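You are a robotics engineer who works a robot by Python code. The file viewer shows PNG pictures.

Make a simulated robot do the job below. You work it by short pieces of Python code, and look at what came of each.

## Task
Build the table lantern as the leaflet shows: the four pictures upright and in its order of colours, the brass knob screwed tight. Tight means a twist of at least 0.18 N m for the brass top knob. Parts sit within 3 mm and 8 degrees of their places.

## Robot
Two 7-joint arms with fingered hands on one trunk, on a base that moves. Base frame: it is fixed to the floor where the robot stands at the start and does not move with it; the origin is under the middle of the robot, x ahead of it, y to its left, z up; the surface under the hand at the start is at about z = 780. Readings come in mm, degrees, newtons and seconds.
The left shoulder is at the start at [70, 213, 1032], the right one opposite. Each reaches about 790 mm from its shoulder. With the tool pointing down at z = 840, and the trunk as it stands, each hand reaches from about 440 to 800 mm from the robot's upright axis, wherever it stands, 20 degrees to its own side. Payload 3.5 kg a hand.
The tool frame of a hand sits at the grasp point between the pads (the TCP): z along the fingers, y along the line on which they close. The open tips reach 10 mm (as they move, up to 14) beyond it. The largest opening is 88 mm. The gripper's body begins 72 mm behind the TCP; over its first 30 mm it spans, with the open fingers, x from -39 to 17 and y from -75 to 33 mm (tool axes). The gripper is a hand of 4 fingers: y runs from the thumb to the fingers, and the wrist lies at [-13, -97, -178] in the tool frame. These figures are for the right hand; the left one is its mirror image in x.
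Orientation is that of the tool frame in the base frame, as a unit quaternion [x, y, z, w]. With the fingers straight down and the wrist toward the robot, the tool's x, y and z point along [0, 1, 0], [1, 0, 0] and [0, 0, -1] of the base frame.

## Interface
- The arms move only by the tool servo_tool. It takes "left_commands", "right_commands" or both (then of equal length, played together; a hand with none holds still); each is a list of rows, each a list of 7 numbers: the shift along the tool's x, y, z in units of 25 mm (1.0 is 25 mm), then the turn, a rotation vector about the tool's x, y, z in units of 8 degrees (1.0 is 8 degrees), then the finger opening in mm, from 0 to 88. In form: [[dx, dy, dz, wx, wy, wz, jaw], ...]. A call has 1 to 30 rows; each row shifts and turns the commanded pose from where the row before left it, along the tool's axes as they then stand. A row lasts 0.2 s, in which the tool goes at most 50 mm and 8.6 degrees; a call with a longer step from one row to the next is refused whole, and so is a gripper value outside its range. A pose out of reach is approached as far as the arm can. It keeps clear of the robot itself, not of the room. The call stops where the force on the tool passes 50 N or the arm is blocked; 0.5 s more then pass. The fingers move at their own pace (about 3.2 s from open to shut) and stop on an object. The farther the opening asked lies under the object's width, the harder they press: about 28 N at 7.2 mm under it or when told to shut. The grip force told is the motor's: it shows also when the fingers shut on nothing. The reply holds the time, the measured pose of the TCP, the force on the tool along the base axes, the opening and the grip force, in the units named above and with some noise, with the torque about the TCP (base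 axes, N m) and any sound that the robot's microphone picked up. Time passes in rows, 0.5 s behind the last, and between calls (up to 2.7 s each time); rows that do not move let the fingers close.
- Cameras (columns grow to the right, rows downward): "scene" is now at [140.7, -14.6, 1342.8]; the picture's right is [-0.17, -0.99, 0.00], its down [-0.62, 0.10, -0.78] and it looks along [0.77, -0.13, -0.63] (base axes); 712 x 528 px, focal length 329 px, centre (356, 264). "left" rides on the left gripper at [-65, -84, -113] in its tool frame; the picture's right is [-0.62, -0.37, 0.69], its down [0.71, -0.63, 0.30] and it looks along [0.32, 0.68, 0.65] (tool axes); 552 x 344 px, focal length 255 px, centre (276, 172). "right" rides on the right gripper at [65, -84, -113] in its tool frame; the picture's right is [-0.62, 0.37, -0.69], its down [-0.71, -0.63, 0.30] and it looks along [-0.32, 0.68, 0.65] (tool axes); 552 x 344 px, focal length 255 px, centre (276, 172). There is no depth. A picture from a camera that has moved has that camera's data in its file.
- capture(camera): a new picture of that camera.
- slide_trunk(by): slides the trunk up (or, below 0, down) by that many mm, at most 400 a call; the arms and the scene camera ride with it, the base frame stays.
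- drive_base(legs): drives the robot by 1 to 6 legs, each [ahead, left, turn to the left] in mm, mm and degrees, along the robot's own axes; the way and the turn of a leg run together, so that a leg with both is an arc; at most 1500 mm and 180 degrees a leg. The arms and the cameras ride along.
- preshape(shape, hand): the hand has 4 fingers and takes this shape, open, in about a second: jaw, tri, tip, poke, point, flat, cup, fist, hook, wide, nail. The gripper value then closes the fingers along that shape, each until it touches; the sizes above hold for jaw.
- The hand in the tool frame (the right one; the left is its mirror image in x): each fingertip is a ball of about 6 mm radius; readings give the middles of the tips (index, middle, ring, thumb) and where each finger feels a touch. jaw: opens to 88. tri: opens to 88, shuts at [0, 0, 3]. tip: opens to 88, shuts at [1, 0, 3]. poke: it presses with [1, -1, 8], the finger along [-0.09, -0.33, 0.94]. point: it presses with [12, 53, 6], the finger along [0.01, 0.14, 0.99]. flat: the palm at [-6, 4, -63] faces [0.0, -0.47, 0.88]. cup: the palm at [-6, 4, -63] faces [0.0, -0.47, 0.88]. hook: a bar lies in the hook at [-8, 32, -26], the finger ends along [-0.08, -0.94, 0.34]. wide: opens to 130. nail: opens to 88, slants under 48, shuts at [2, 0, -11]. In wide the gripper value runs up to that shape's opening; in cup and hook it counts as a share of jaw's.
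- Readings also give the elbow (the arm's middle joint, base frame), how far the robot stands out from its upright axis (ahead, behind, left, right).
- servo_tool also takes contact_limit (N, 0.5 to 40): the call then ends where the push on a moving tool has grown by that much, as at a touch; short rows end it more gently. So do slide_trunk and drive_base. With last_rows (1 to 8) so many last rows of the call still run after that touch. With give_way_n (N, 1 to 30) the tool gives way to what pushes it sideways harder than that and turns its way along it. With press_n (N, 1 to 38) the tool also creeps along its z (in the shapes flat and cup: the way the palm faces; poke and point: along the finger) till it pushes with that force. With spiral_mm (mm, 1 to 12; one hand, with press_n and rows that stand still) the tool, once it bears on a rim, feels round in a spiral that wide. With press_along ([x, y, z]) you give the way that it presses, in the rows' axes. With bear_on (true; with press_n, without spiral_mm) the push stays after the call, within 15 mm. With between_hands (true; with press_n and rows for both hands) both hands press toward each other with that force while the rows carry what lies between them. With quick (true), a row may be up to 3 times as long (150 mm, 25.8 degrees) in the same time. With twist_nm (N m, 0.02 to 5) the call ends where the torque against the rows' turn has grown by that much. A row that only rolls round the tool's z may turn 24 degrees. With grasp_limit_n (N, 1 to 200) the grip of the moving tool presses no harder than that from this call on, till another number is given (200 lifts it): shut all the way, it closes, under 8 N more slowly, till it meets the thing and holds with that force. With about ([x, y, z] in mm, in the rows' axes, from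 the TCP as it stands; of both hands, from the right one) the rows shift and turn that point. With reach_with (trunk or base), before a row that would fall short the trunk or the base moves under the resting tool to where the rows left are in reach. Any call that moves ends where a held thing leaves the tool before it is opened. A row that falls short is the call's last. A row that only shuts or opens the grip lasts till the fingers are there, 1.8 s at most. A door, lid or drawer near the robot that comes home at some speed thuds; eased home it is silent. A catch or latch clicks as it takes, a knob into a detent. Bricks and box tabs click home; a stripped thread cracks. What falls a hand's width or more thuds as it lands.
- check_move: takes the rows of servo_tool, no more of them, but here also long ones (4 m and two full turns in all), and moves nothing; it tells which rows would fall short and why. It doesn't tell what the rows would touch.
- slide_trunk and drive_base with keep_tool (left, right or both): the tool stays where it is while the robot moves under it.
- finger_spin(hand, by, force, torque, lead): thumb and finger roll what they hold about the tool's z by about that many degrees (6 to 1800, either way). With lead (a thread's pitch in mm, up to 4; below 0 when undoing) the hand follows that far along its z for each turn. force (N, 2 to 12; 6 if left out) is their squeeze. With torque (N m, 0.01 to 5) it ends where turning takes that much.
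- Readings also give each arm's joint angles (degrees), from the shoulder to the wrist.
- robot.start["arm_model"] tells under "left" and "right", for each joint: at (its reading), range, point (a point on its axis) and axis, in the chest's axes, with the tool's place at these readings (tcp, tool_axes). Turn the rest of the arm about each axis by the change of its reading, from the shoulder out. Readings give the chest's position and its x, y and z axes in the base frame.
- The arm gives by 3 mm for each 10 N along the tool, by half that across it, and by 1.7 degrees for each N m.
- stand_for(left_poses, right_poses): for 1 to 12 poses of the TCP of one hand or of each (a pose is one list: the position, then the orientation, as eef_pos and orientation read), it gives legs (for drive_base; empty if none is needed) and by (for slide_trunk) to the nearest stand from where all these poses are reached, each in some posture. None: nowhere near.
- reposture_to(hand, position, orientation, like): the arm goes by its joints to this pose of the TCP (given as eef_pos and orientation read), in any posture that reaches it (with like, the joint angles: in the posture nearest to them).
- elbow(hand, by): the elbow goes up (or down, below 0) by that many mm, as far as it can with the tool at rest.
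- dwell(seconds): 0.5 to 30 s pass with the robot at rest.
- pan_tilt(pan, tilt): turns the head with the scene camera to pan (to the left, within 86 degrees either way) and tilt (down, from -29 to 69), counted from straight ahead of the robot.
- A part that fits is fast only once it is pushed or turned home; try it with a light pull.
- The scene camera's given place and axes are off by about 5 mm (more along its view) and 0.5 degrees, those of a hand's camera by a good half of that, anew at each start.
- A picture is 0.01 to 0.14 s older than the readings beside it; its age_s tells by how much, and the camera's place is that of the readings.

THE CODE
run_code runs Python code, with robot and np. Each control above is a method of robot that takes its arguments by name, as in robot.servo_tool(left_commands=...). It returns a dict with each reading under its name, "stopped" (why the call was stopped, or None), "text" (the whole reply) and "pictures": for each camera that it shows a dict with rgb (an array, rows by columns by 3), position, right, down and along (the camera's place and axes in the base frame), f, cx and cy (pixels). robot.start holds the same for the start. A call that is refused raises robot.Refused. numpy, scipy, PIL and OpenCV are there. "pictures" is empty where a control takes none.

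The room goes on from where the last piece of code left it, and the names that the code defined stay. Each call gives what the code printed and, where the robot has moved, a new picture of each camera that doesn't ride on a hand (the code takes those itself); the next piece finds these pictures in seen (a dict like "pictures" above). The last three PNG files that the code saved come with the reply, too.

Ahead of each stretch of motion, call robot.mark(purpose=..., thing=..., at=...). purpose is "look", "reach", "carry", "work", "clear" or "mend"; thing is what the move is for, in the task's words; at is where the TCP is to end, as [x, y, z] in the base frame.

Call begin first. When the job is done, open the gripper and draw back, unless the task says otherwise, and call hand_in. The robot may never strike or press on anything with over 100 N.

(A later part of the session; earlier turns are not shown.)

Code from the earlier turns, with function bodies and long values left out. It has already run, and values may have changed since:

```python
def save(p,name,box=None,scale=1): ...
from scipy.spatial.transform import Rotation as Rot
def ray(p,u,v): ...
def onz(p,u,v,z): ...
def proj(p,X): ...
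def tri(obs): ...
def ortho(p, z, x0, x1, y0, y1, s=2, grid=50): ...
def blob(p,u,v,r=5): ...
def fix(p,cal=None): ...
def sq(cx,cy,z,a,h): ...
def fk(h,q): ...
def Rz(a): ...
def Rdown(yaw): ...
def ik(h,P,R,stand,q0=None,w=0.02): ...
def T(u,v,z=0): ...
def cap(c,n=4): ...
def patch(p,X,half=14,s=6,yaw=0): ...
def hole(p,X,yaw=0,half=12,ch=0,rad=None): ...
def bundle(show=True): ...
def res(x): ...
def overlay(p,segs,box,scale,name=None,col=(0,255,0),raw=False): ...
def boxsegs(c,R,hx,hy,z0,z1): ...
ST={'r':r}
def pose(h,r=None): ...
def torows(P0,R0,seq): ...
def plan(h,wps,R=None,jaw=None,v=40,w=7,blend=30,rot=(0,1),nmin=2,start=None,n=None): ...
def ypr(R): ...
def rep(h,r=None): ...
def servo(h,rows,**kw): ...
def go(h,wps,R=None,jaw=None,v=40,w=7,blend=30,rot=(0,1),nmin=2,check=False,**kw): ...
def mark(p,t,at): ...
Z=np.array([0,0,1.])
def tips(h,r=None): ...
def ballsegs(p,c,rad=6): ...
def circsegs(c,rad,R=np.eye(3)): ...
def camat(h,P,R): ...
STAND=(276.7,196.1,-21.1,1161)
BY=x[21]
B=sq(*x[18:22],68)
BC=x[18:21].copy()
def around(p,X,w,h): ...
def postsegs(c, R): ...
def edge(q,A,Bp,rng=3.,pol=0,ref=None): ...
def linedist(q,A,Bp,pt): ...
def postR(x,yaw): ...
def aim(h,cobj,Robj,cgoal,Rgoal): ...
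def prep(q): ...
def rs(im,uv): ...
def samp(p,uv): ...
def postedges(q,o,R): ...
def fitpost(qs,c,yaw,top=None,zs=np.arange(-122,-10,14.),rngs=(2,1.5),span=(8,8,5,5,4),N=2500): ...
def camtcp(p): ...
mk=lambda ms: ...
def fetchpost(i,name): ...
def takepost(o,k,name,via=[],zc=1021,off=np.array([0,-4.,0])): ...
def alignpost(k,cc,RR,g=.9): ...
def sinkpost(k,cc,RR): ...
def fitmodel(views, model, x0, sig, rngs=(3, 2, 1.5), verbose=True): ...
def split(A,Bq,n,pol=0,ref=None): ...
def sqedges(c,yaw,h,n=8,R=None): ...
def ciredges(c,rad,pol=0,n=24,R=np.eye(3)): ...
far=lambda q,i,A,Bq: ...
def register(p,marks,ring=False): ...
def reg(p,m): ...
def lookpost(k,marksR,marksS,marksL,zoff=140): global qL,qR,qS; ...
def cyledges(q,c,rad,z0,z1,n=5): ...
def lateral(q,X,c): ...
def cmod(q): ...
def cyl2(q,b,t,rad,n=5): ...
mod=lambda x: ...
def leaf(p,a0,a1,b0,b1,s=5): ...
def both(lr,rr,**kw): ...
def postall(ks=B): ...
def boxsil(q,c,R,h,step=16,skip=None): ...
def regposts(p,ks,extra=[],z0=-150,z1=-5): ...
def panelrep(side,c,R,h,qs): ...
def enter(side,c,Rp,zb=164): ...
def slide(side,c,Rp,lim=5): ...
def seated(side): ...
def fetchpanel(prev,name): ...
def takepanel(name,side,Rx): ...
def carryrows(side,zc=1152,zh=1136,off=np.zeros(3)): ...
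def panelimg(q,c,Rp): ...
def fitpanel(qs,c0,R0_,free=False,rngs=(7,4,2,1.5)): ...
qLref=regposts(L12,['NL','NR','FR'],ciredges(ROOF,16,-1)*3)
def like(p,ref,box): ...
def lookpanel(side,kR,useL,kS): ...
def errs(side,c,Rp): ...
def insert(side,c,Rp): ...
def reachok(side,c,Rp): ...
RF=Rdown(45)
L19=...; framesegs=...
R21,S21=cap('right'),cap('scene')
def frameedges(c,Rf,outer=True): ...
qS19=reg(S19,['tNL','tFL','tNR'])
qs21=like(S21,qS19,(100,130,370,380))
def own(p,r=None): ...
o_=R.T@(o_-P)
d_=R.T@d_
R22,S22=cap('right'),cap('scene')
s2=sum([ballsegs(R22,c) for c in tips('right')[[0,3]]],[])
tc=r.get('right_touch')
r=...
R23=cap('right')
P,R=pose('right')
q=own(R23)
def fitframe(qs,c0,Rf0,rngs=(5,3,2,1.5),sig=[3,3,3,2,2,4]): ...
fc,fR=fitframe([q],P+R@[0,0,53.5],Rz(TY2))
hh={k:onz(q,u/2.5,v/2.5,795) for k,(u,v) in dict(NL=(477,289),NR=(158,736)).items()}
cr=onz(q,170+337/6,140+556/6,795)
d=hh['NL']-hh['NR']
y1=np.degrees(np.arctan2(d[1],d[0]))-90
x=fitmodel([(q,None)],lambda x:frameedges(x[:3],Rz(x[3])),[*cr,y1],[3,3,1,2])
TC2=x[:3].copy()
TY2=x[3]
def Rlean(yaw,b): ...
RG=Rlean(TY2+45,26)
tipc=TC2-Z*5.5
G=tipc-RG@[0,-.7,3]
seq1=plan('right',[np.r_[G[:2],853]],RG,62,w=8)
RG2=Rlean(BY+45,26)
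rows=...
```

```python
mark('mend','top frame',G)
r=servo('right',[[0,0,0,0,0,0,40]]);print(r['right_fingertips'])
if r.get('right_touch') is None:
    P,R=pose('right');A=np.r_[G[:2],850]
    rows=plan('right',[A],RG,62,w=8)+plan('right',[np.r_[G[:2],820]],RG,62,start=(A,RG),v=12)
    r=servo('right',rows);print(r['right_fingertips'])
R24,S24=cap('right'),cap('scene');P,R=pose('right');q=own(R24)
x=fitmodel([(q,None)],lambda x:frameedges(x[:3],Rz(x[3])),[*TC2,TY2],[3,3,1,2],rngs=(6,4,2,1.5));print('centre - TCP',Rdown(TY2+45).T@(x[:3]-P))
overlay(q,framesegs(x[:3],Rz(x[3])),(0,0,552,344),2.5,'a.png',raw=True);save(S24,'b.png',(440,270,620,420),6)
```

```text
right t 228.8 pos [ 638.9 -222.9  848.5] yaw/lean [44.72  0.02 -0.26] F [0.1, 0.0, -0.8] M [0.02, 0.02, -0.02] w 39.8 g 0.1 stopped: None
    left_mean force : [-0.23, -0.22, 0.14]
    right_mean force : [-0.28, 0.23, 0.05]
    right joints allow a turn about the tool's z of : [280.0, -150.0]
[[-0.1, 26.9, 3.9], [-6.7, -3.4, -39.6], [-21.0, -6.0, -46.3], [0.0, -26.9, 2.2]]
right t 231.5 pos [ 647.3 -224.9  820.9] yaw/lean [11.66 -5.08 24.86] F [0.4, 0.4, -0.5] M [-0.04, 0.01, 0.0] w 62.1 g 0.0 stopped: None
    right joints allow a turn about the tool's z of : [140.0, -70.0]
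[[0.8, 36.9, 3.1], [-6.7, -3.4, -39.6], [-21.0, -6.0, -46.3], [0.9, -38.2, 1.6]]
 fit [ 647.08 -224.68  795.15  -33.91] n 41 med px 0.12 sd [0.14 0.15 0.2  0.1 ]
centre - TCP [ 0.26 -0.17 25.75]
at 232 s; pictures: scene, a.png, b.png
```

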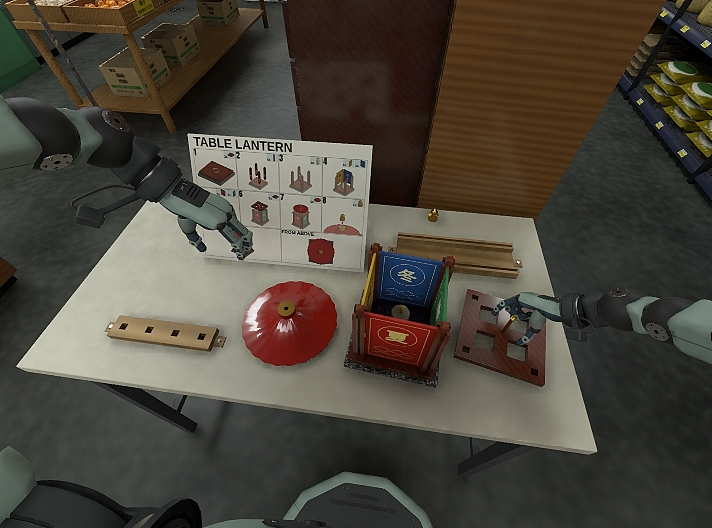

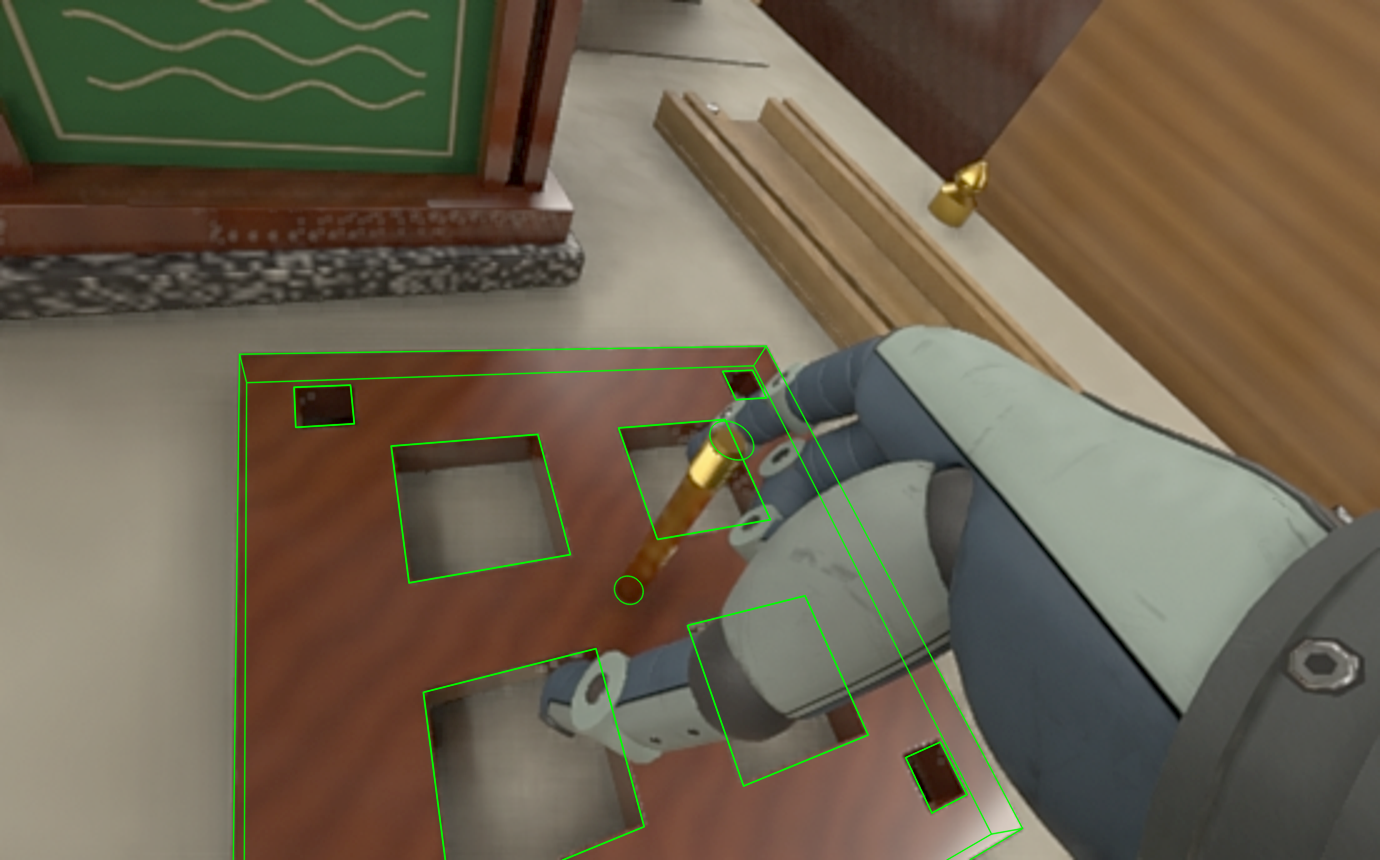

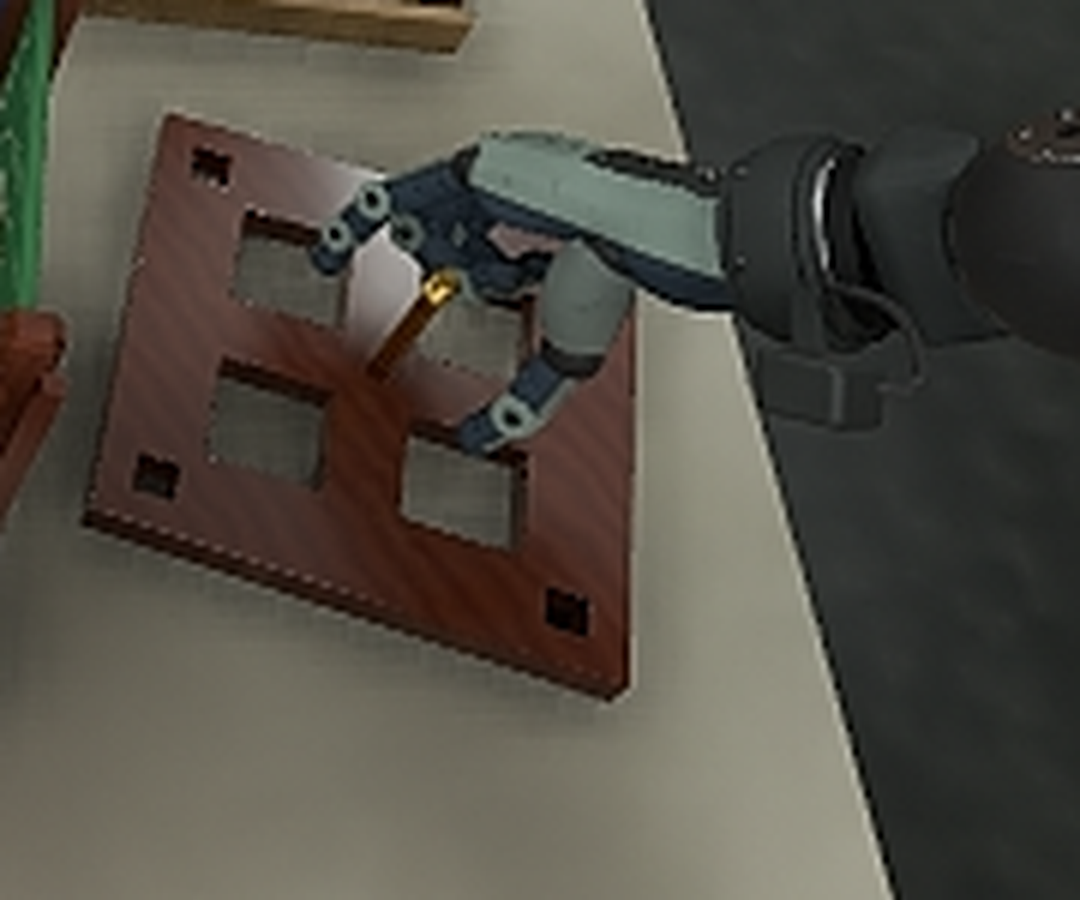

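```python
P,R=pose('right');d=Rdown(TY2+45)@[-1.0,.3,0]
r=servo('right',torows(P,R,[(P+d-Z*z,R,62) for z in (4,9,14,19,23,26,28,29)]),contact_limit=2.5)
P,R=pose('right');R25=cap('right');q=own(R25)
x=fitmodel([(q,None)],lambda x:frameedges(x[:3],Rz(x[3])),[*TC2,TY2],[3,3,2,2],rngs=(6,4,2,1.5));e=Rdown(TY2+45).T@(x[:3]-P);print('centre - TCP',e)
overlay(q,framesegs(x[:3],Rz(x[3])),(0,0,552,344),2.5,'a.png',raw=True);
if e[2]<-1 and np.abs(e[:2]).max()<4:
    r=servo('right',[[0]*7]*3,grasp_limit_n=14);print(r['right_fingertips'])
    R26=cap('right');P,R=pose('right');q=own(R26);fc,fR=fitframe([q],x[:3],Rz(x[3]));print(Rdown(TY2+45).T@(fc-P),Rot.from_matrix(fR).as_euler('zyx',degrees=True))
    overlay(q,framesegs(fc,fR),(0,0,552,344),2.5,'b.png',raw=True);
```

```text
right t 233.4 pos [ 647.2 -226.6  790.8] yaw/lean [11.66 -5.08 24.86] F [0.1, 0.7, -0.3] M [0.0, 0.01, -0.01] w 62.1 g 0.1 stopped: None
    right joints allow a turn about the tool's z of : [140.0, -60.0]
 fit [ 647.18 -224.45  794.96  -33.89] n 40 med px 0.19 sd [0.16 0.14 0.15 0.1 ]
centre - TCP [ 2.11  0.4  -4.16]
right t 235.7 pos [ 647.2 -226.7  791.2] yaw/lean [11.64 -5.01 24.94] F [0.3, -0.2, 0.0] M [0.02, -0.02, -0.03] w 36.2 g 6.0 stopped: None
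    left_mean force : [-0.07, -0.07, -0.06]
    right_mean force : [0.16, -0.1, 0.22]
    right_touch : [[-0.3, 21.0, 3.3], None, None, [0.0, -23.7, -1.4]]
    right joints allow a turn about the tool's z of : [140.0, -60.0]
[[0.1, 22.4, 2.8], [-7.0, -3.1, -48.1], [-19.9, -6.4, -53.4], [0.9, -26.7, 2.0]]
 fit [-1.43 -1.11  0.15 -0.06  0.17  0.62] n 39 med px 0.16 sd [0.11 0.12 0.21 0.13 0.18 0.1 ]
[ 1.4  -1.2  -3.91] [-33.27   0.17  -0.06]
at 236 s; pictures: scene, a.png, b.png
```

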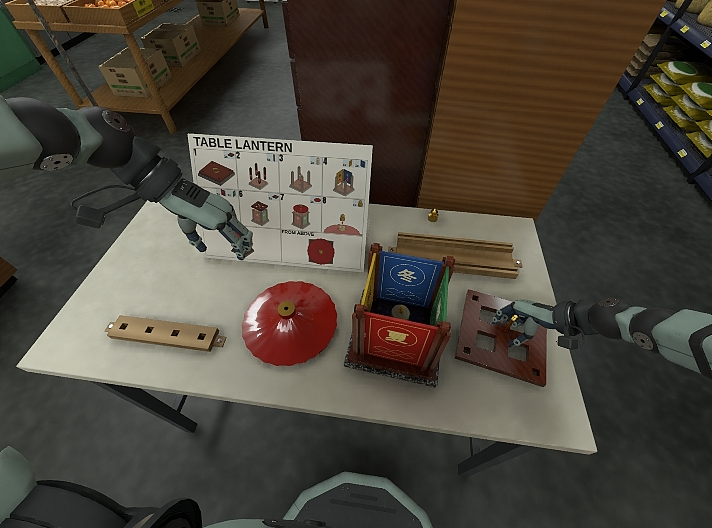

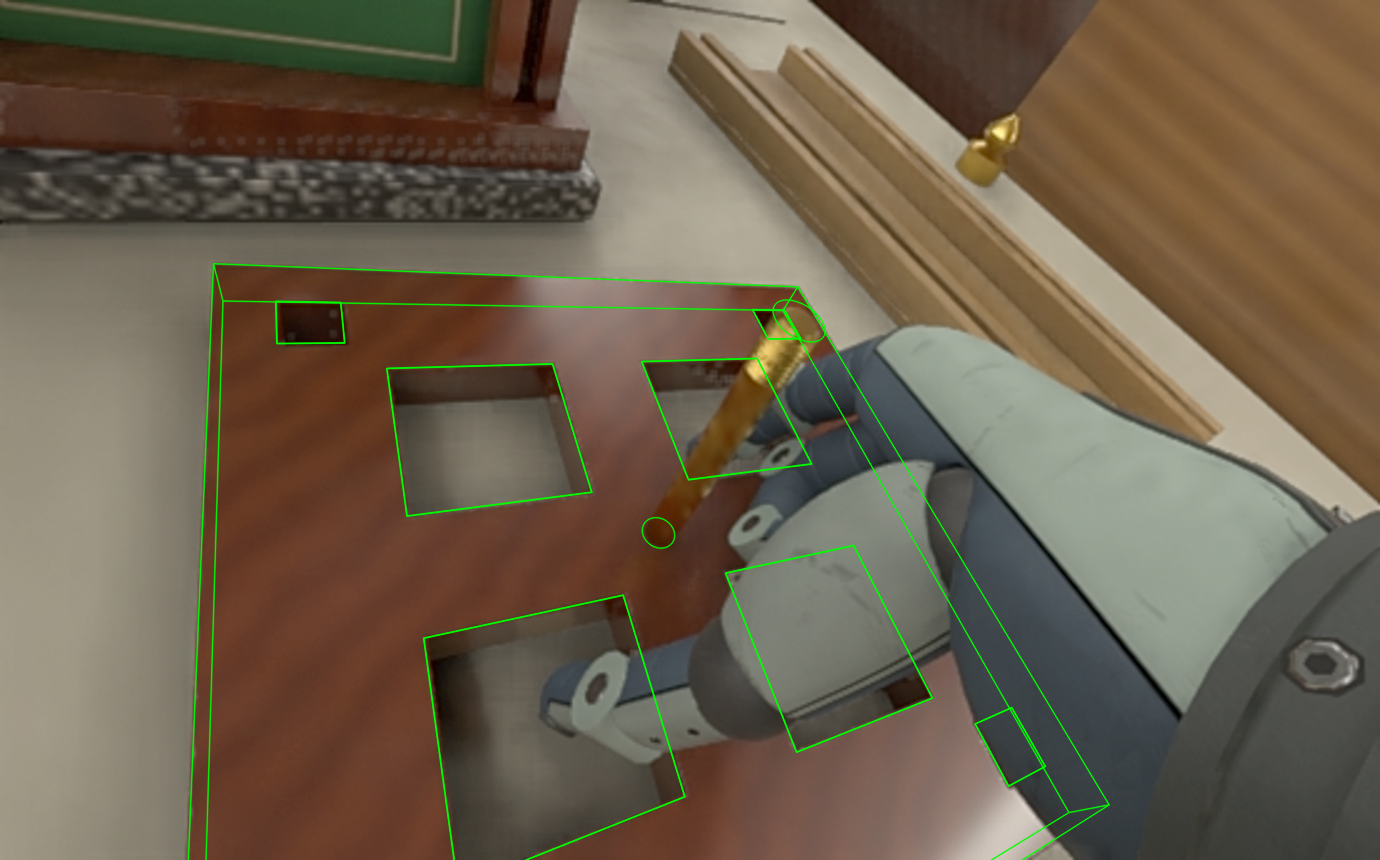

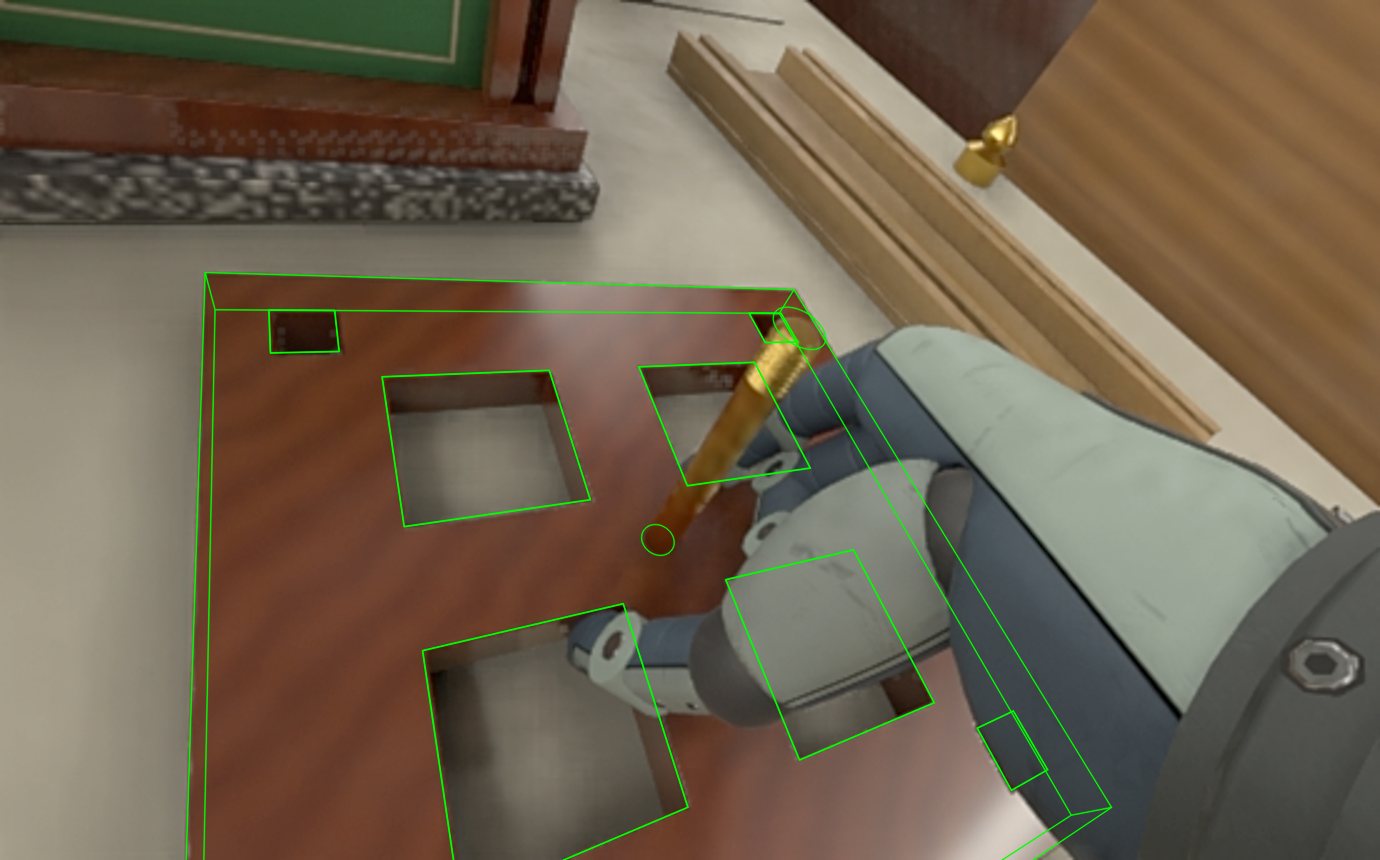

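```python
mark('carry','top frame',BC+Z*168)
P,R=pose('right')
r=servo('right',torows(P,R,[(P+Z*z,R,0) for z in (1.5,4,7,10,10,10)]),grasp_limit_n=15);print(r['right_fingertips'])
FI=dict(c=R.T@(fc-P),R=R.T@fR)
def inhandframe(name='a.png'):
    Rx=cap('right');P,R=pose('right');q=own(Rx);fc,fR=fitframe([q],P+R@FI['c'],R@FI['R'],rngs=(8,5,3,2,1.5),sig=[2,2,3,4,4,2])
    FI.update(c=R.T@(fc-P),R=R.T@fR);print('in tool',FI['c'],'world',fc,Rot.from_matrix(fR).as_euler('zyx',degrees=True))
    overlay(q,framesegs(fc,fR),(0,0,552,344),2.5,name,raw=True);return fc,fR
fc,fR=inhandframe()
```

```text
right t 237.1 pos [ 648.8 -226.6  801.5] yaw/lean [11.66 -5.08 24.86] F [0.6, 0.8, -1.8] M [-0.02, -0.02, -0.04] w 35.2 g 15.0 stopped: None
    left_mean force : [-0.34, -0.29, 0.53]
    right_mean force : [-0.18, 0.53, -2.71]
    right_touch : [[-1.3, 19.6, 3.2], None, None, [-0.8, -23.4, -0.4]]
    right joints allow a turn about the tool's z of : [140.0, -70.0]
[[-1.0, 22.9, 3.4], [-6.7, -1.7, -48.8], [-20.4, -1.9, -55.0], [0.7, -25.6, 2.3]]
 fit [ 0.23 -1.61 -0.26  1.58  0.29  0.15] n 37 med px 0.12 sd [0.13 0.17 0.21 0.15 0.14 0.1 ]
in tool [ 1.43 -1.28 -3.37] world [ 647.58 -227.07  805.15] [-33.1    0.53   1.43]
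at 237 s; pictures: scene, a.png
```

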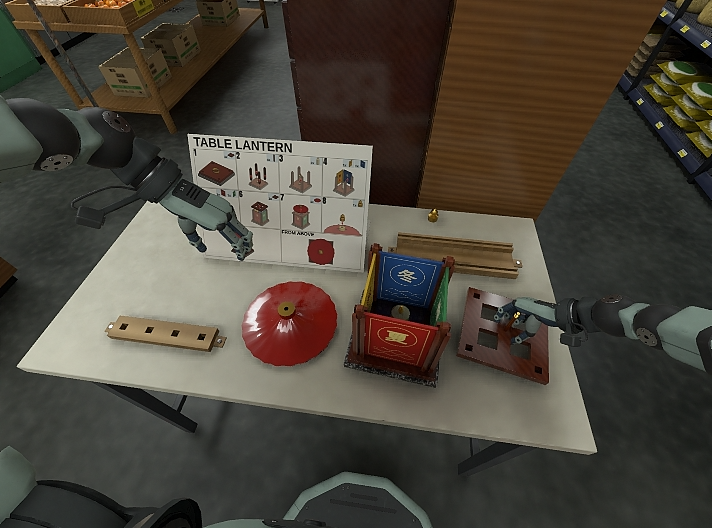

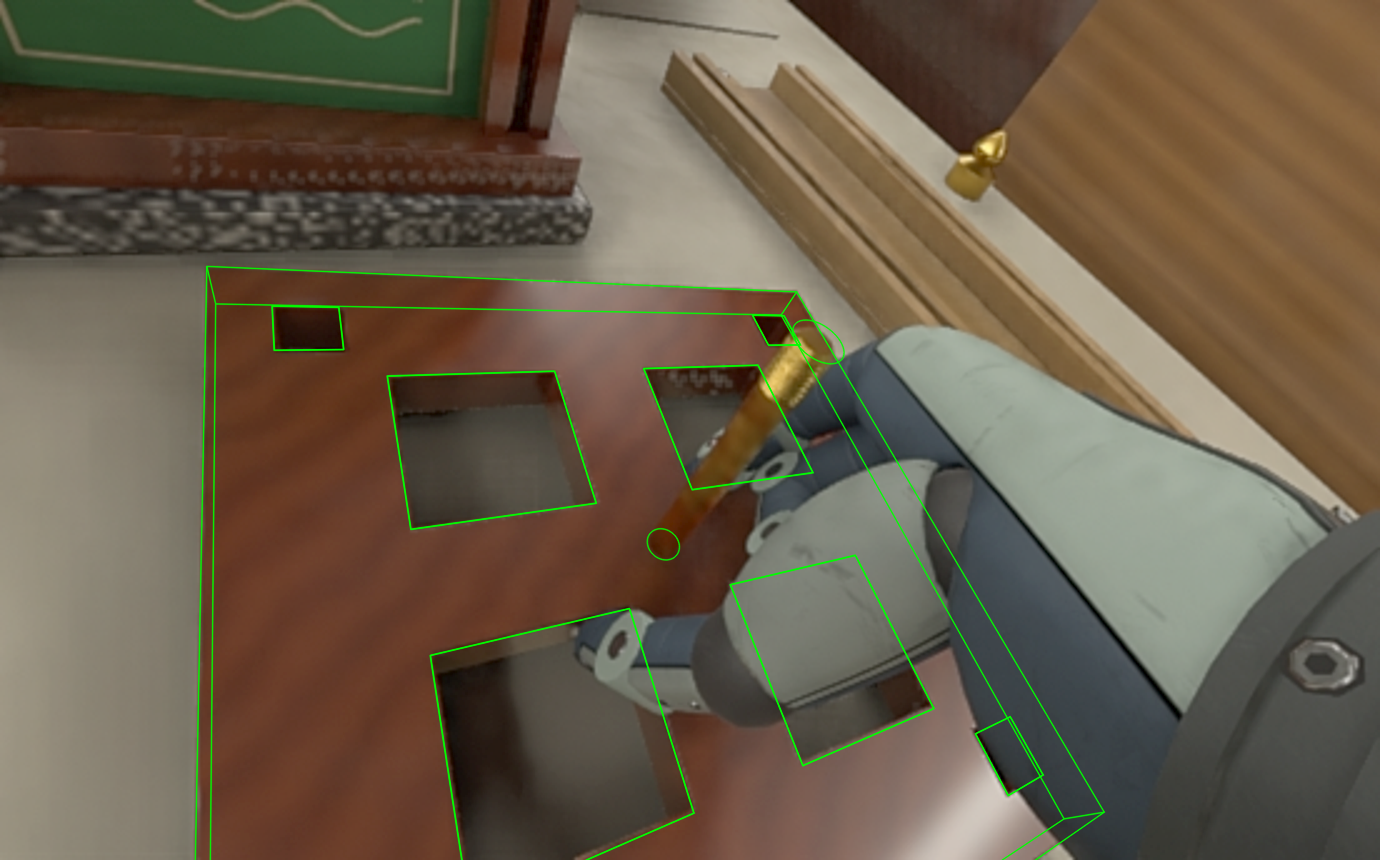

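```python
P,R=pose('right');Pg,Rg=aim('right',fc,fR,BC+Z*195,Rz(BY))
r=go('right',[np.r_[P[:2],1030],np.r_[Pg[:2],1030],Pg],Rg,0,v=26,blend=30,rot=(.3,.9));print(r['right_fingertips'])
fc,fR=inhandframe()
L27,S27,R27=cap('left'),cap('scene'),cap('right')
qL=like(L27,qLref,(300,110,480,320));qS=like(S27,qS19,(100,130,340,380))
sg=framesegs(fc,fR)+postall()
overlay(qL,sg,(130,0,380,220),4.5,'b.png',raw=True);overlay(qS,sg,(330,210,490,400),5.5,'c.png',raw=True);
```

```text
right t 241.5 pos [ 700.5    1.6 1006.1] yaw/lean [17.57 -7.22 22.91] F [0.1, -0.6, -2.1] M [-0.01, 0.01, 0.02] w 34.7 g 14.9 stopped: None
    right_touch : [[-1.9, 19.9, 3.3], None, None, [-0.4, -21.9, 0.0]]
    right joints allow a turn about the tool's z of : [120.0, -220.0]
[[-1.0, 22.9, 3.4], [-6.7, -1.7, -48.8], [-20.4, -1.9, -55.0], [-0.6, -25.5, 2.1]]
 fit [ 0.01  0.13  0.45  0.32  0.3  -0.12] n 35 med px 0.13 sd [0.1  0.15 0.18 0.14 0.13 0.09]
in tool [ 1.72 -1.24 -3.72] world [ 699.32    1.23 1010.2 ] [-27.31   0.54   0.25]
 shift left [ 0.56 -0.35]
 shift scene [0.01 0.12]
at 242 s; pictures: scene, a.png, b.png, c.png
```

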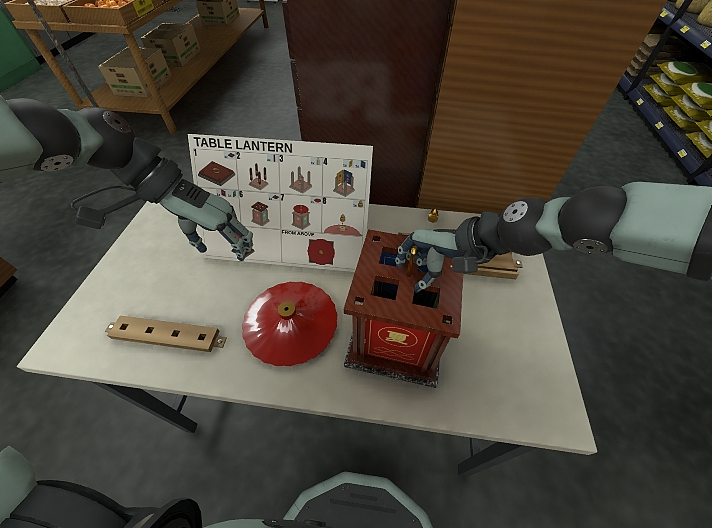

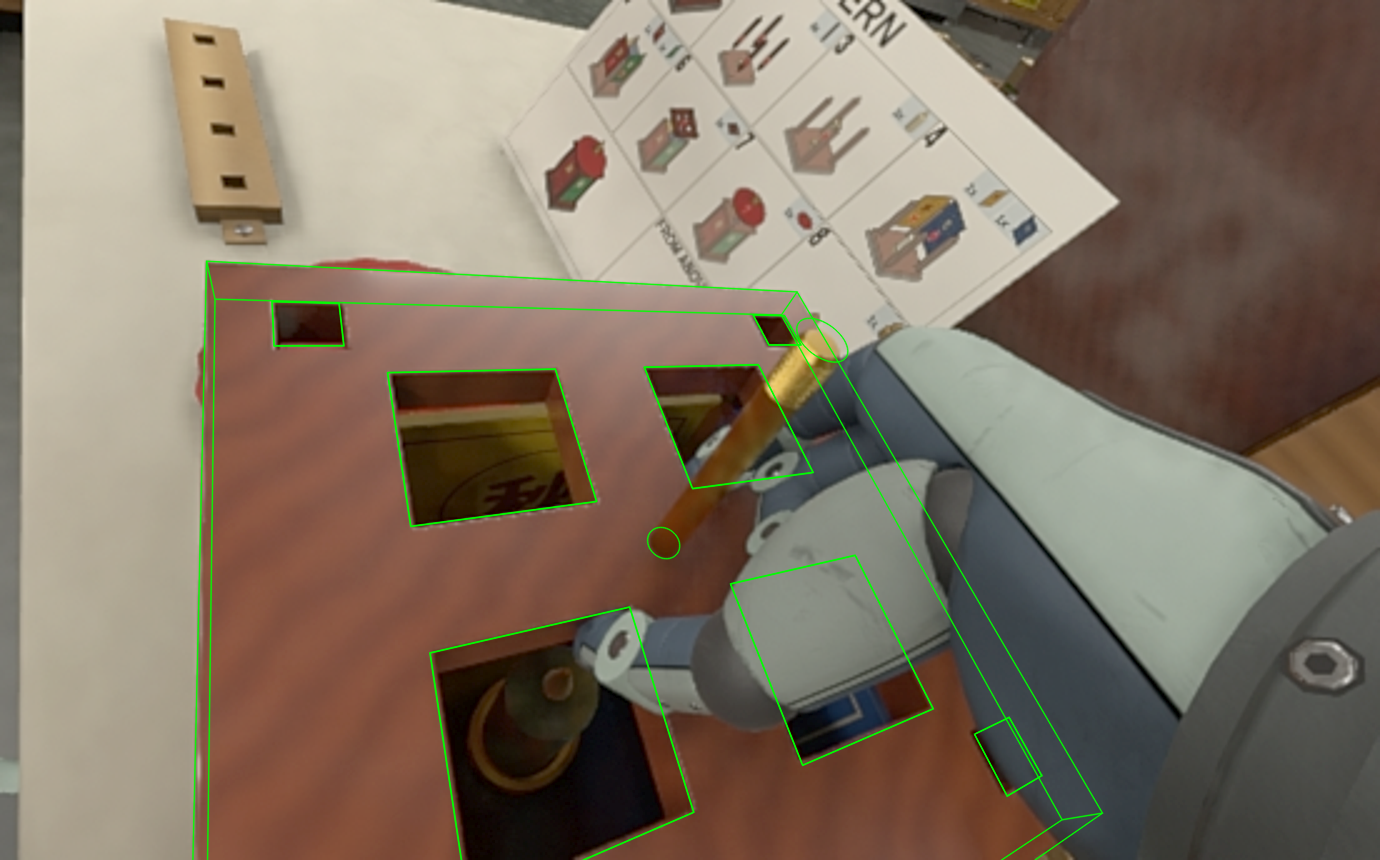

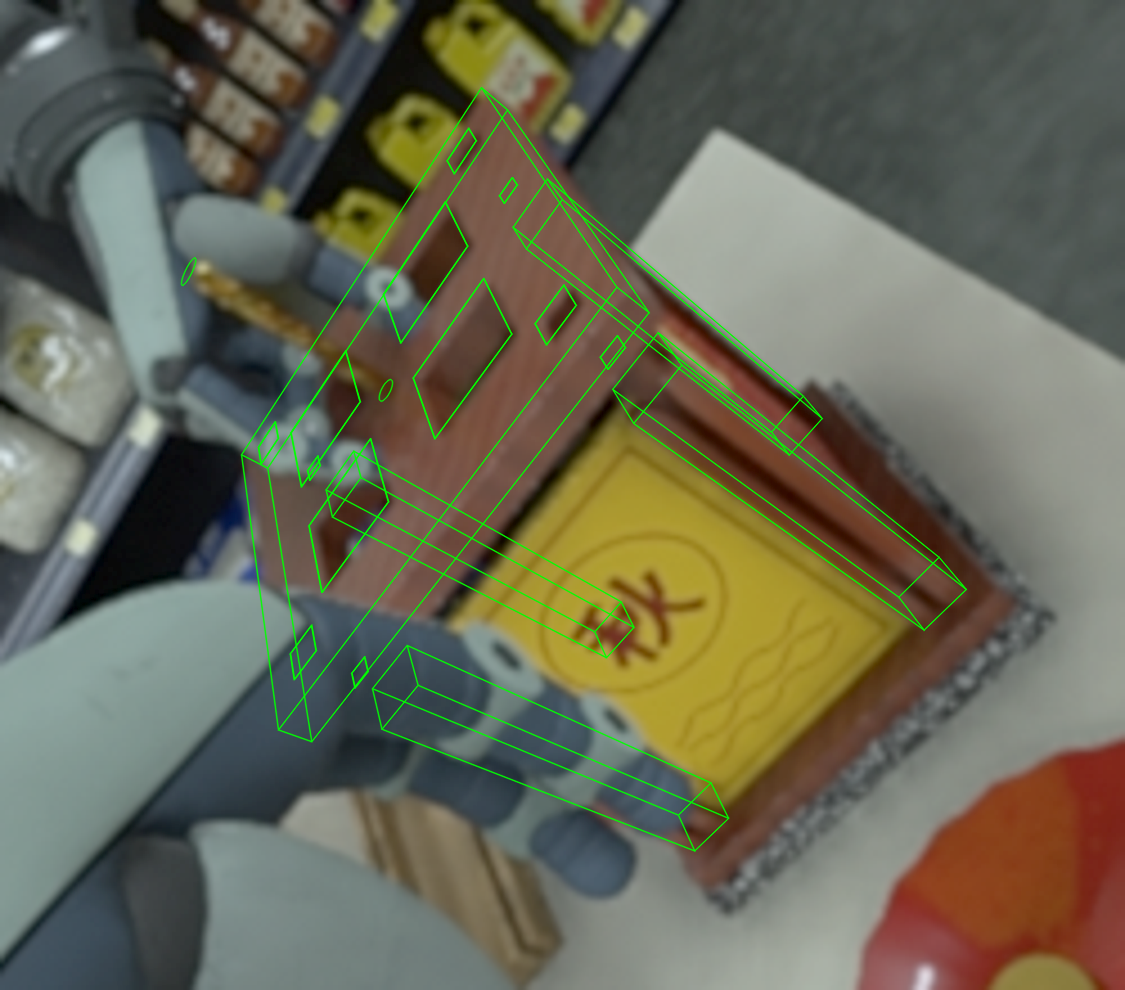

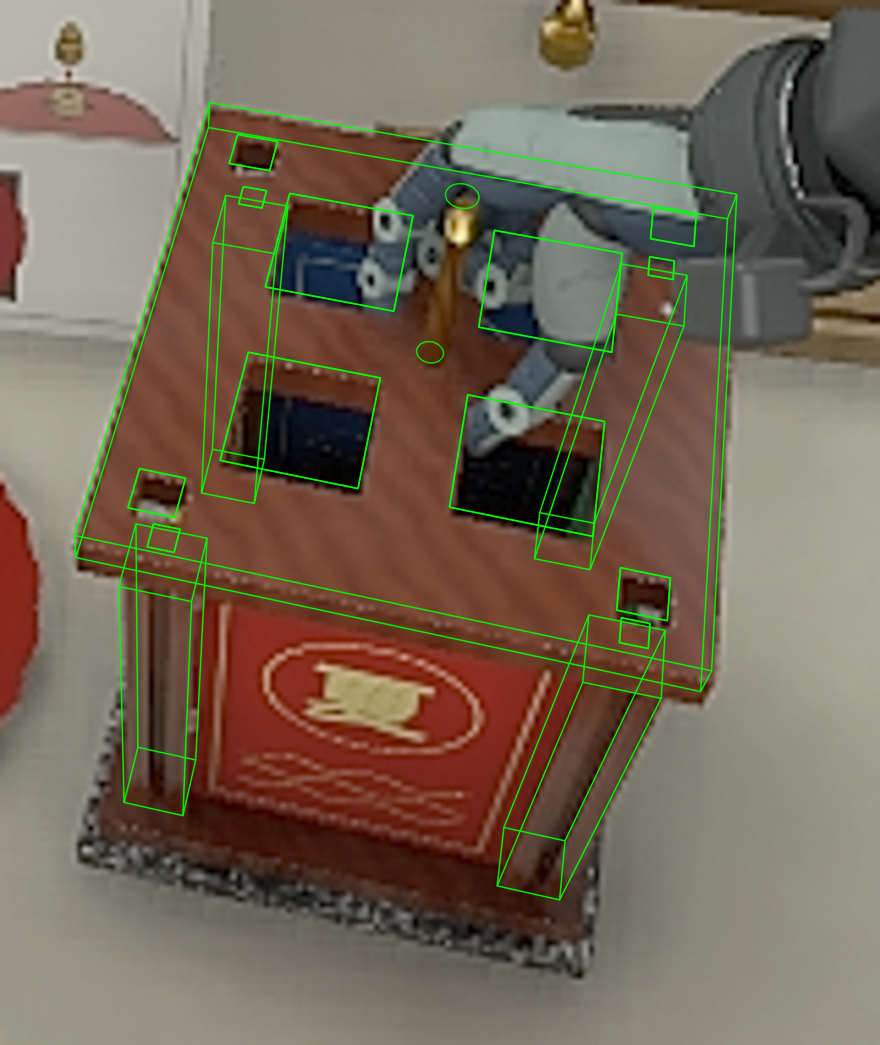

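```python
def frameedges2(c,Rf):
    E=frameedges(c,Rf)
    for a in (1,-1):
        for b in (1,-1): E+=sqedges(c+Rf@[a*68,b*68,0],0,6.75,1,Rf)
    return E
st=lambda x:(fc+x[:3],Rot.from_rotvec(np.radians(x[3:])).as_matrix()@fR)
gc,gR=st(fitmodel([(qS,None),(qL,None)],lambda x:frameedges2(*st(x)),np.zeros(6),[2,2,2,.3,.3,.3],rngs=(2,1.5,1.2)))
print(gc-BC,Rot.from_matrix(gR).as_euler('zyx',degrees=True))
ql19=like(L19,qLref,(300,110,480,320))
def tops(k): return boxsegs(B[k],Rz(BY),4,4,174,174)+boxsegs(B[k],Rz(BY),6,6,170,170)+boxsegs(B[k],Rz(BY),11,11,160,160)
a=np.hstack([overlay(qs21,tops(k),around(qs21,B[k]+Z*170,24,24),14,raw=True) for k in B]);b=np.hstack([overlay(ql19,tops(k),around(ql19,B[k]+Z*170,24,24),14,raw=True) for k in B])
save(np.vstack([a,b]),'a.png')
sg=framesegs(gc,gR)
overlay(qL,sg,(130,0,330,170),6,'b.png',raw=True);overlay(qS,sg,(335,220,475,350),7,'c.png',raw=True);
```

```text
fit [-2.15  0.16 -0.98 -0.39 -0.44 -0.03] n 124 med px 0.27 sd [0.21 0.18 0.21 0.16 0.2  0.13]
[ -1.35   1.53 194.93] [-27.34   0.11  -0.14]
 shift left [0.74 0.07]
at 242 s; pictures: a.png, b.png, c.png
```

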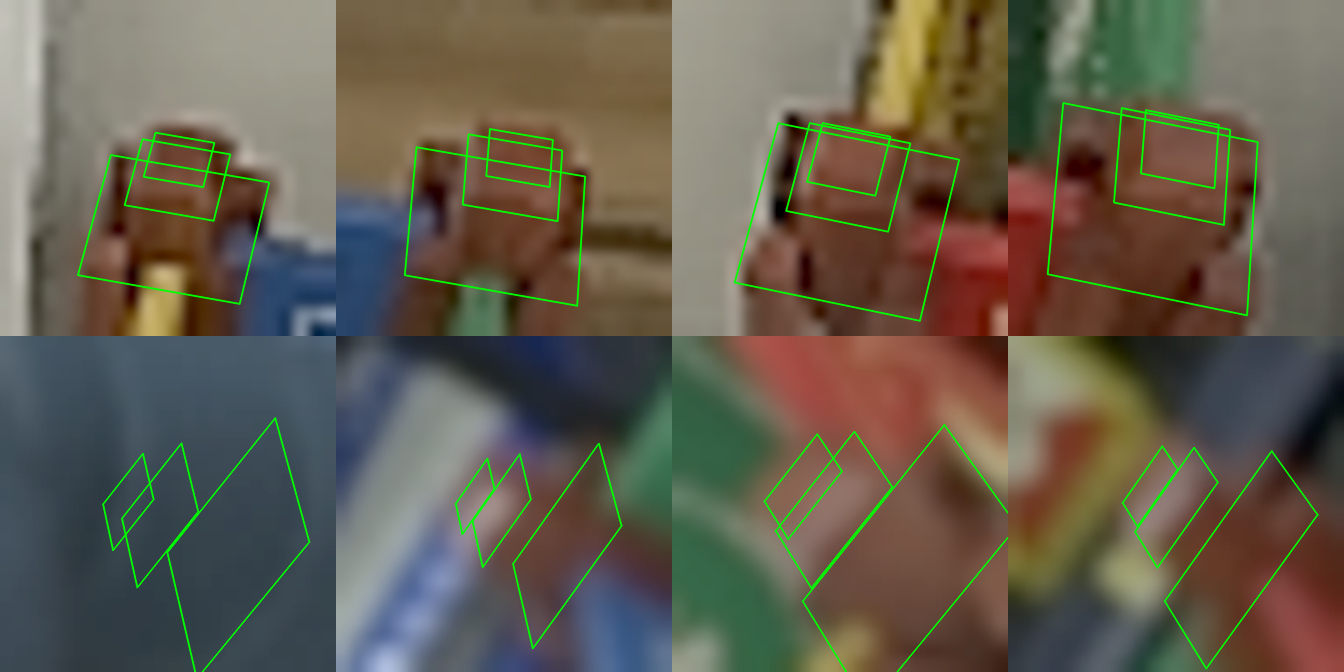

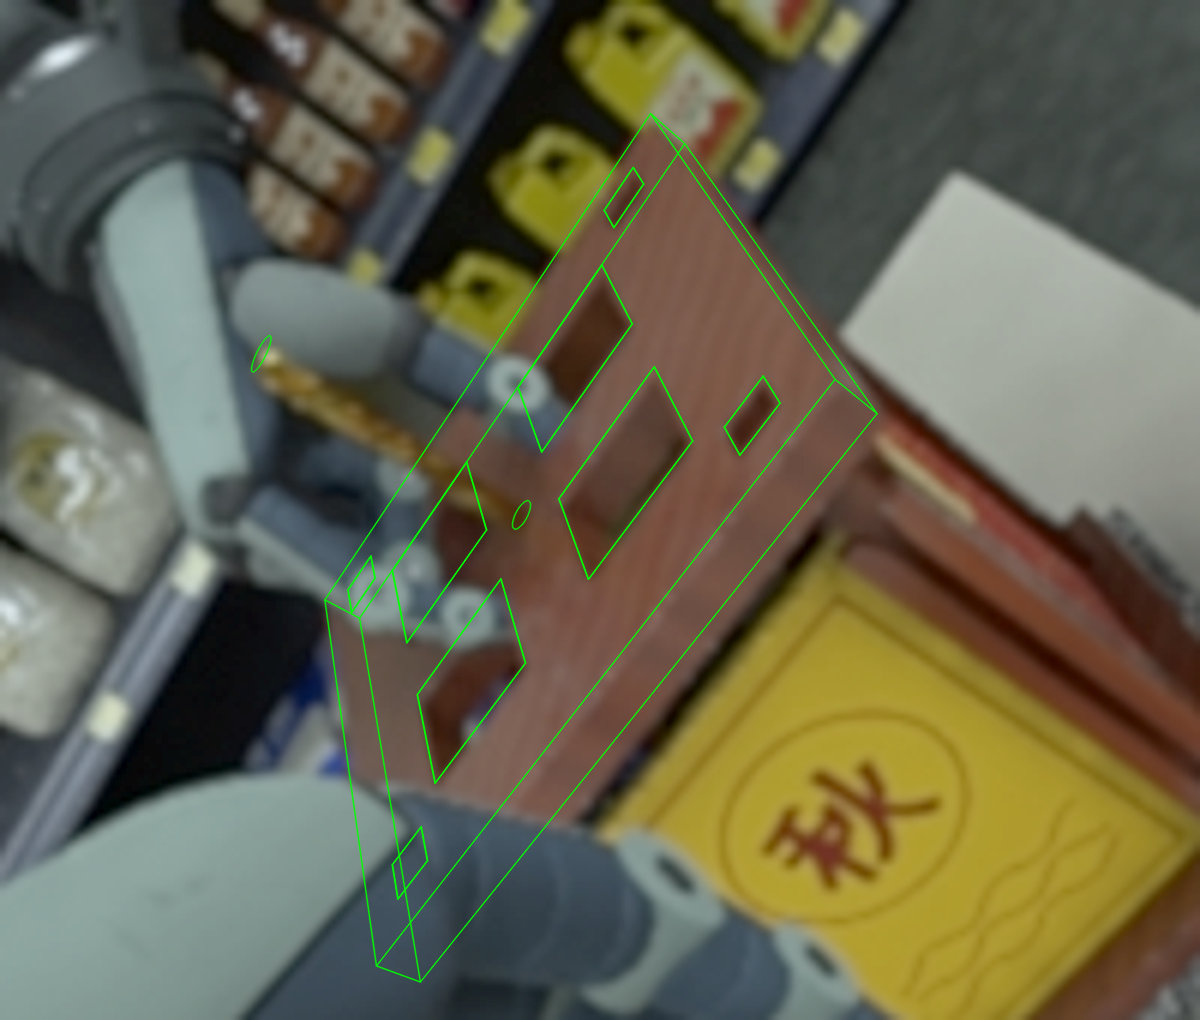

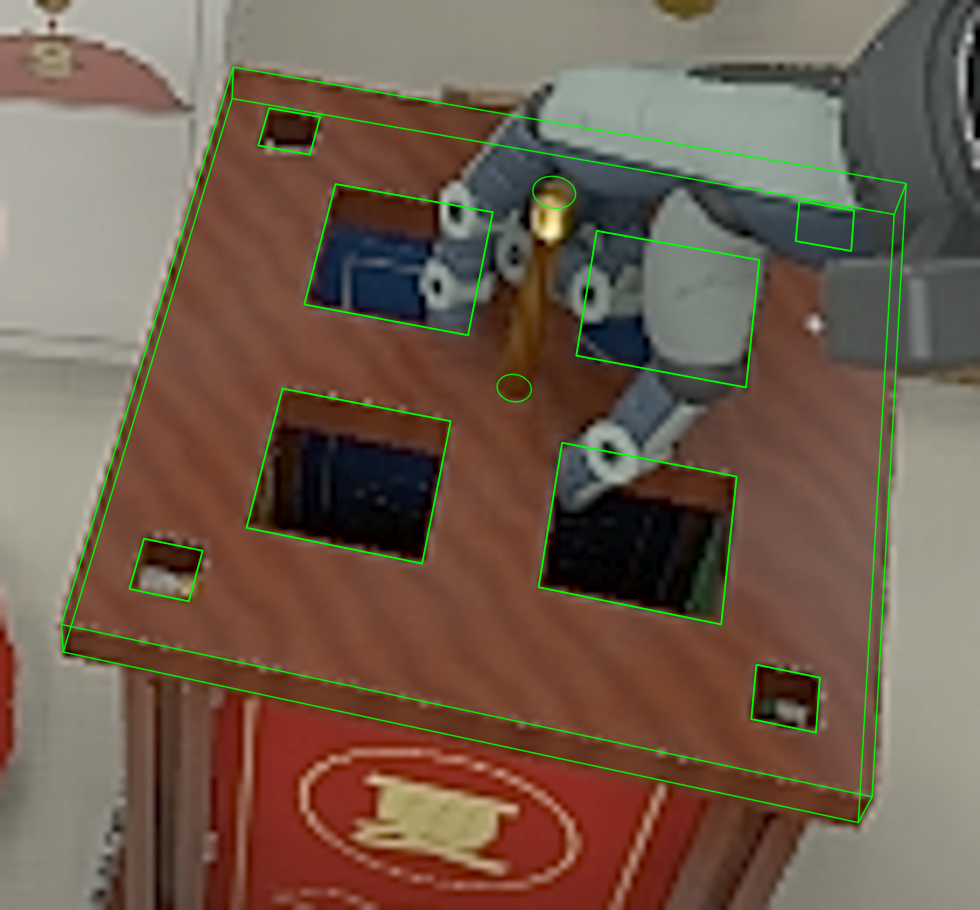

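```python
TG=BC+[.2,-1.1,0]
def lookframe():
    global qL,qS
    fc,fR=inhandframe()
    Lx,Sx=cap('left'),cap('scene');qL=like(Lx,qLref,(300,110,480,320));qS=like(Sx,qS19,(100,130,340,380))
    st=lambda x:(fc+x[:3],Rot.from_rotvec(np.radians(x[3:])).as_matrix()@fR)
    gc,gR=st(fitmodel([(qS,None),(qL,None)],lambda x:frameedges2(*st(x)),np.array([-1.5,0,-.5,0,0,0]),[2,2,2,.3,.3,.3],rngs=(2,1.5,1.2)))
    print('frame - goal',gc-TG,Rot.from_matrix(gR).as_euler('zyx',degrees=True))
    sg=framesegs(gc,gR)
    overlay(qL,sg,(130,0,330,170),5,'b.png',raw=True);overlay(qS,sg,(335,220,475,360),6,'c.png',raw=True);return gc,gR
P,R=pose('right');Pg,Rg=aim('right',gc,gR,TG+Z*188,Rz(BY))
r=go('right',[Pg],Rg,0,v=4,nmin=2)
gc,gR=lookframe();e=(gc-TG)
if np.linalg.norm(e[:2])<2.5:
    P,R=pose('right');d=-e*[.8,.8,0]
    r=servo('right',torows(P,R,[(P+d-Z*z,R,0) for z in np.r_[0.5,np.arange(2,e[2]-172+7,2.5)]]),contact_limit=6)
    gc,gR=lookframe()
```

```text
right t 242.5 pos [701.9  -1.3 999.1] yaw/lean [18.74 -7.36 22.61] F [-0.9, 0.8, -2.5] M [-0.01, -0.01, -0.02] w 34.7 g 15.5 stopped: None
    right_touch : [[-0.8, 20.0, 2.5], None, None, [-0.6, -21.6, 0.2]]
    right joints allow a turn about the tool's z of : [120.0, -220.0]
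 fit [ 0.09  0.17 -0.17  0.64  0.44 -0.11] n 36 med px 0.13 sd [0.11 0.15 0.22 0.15 0.16 0.1 ]
in tool [ 1.77 -1.09 -3.52] world [ 700.79   -1.51 1003.03] [-26.25   0.62   0.71]
 shift left [ 0.38 -0.22]
 shift scene [0.13 0.1 ]
 fit [-1.73 -0.25 -1.02  0.09 -0.53 -0.17] n 127 med px 0.3 sd [0.24 0.2  0.25 0.17 0.19 0.14]
frame - goal [  0.34  -0.53 187.71] [-26.41   0.08   0.8 ]
right t 244.7 pos [701.7  -1.5 986.9] yaw/lean [18.74 -7.36 22.61] F [-0.7, 0.0, -0.5] M [-0.03, -0.02, -0.03] w 35.1 g 15.3 stopped: stopped in row 9 (right hand): the force on the tool changed by as much as was asked; the commanded pose now lies on the row's line, as far along as the tool got
    right_touch : [[-1.5, 20.3, 3.1], None, None, [-1.4, -23.0, 0.1]]
    right joints allow a turn about the tool's z of : [130.0, -210.0]
    stopped in row 9 (right hand) : the force on the tool changed by as much as was asked; the commanded pose now lies on the row's line, as far along as the tool got
 fit [ 0.5  -0.16 -0.71 -0.47 -0.31  1.15] n 37 med px 0.16 sd [0.1  0.11 0.21 0.17 0.21 0.11]
in tool [ 1.19 -0.68 -3.  ] world [701.09  -1.87 990.12] [-25.1    0.31   0.23]
 shift left [ 0.45 -0.39]
 shift scene [0.21 0.04]
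 fit [-1.9   0.7   0.72 -0.45 -0.38 -0.63] n 123 med px 0.3 sd [0.21 0.2  0.24 0.24 0.22 0.16]
frame - goal [  0.46   0.07 176.54] [-25.73  -0.07  -0.22]
at 245 s; pictures: scene, a.png, b.png, c.png
```

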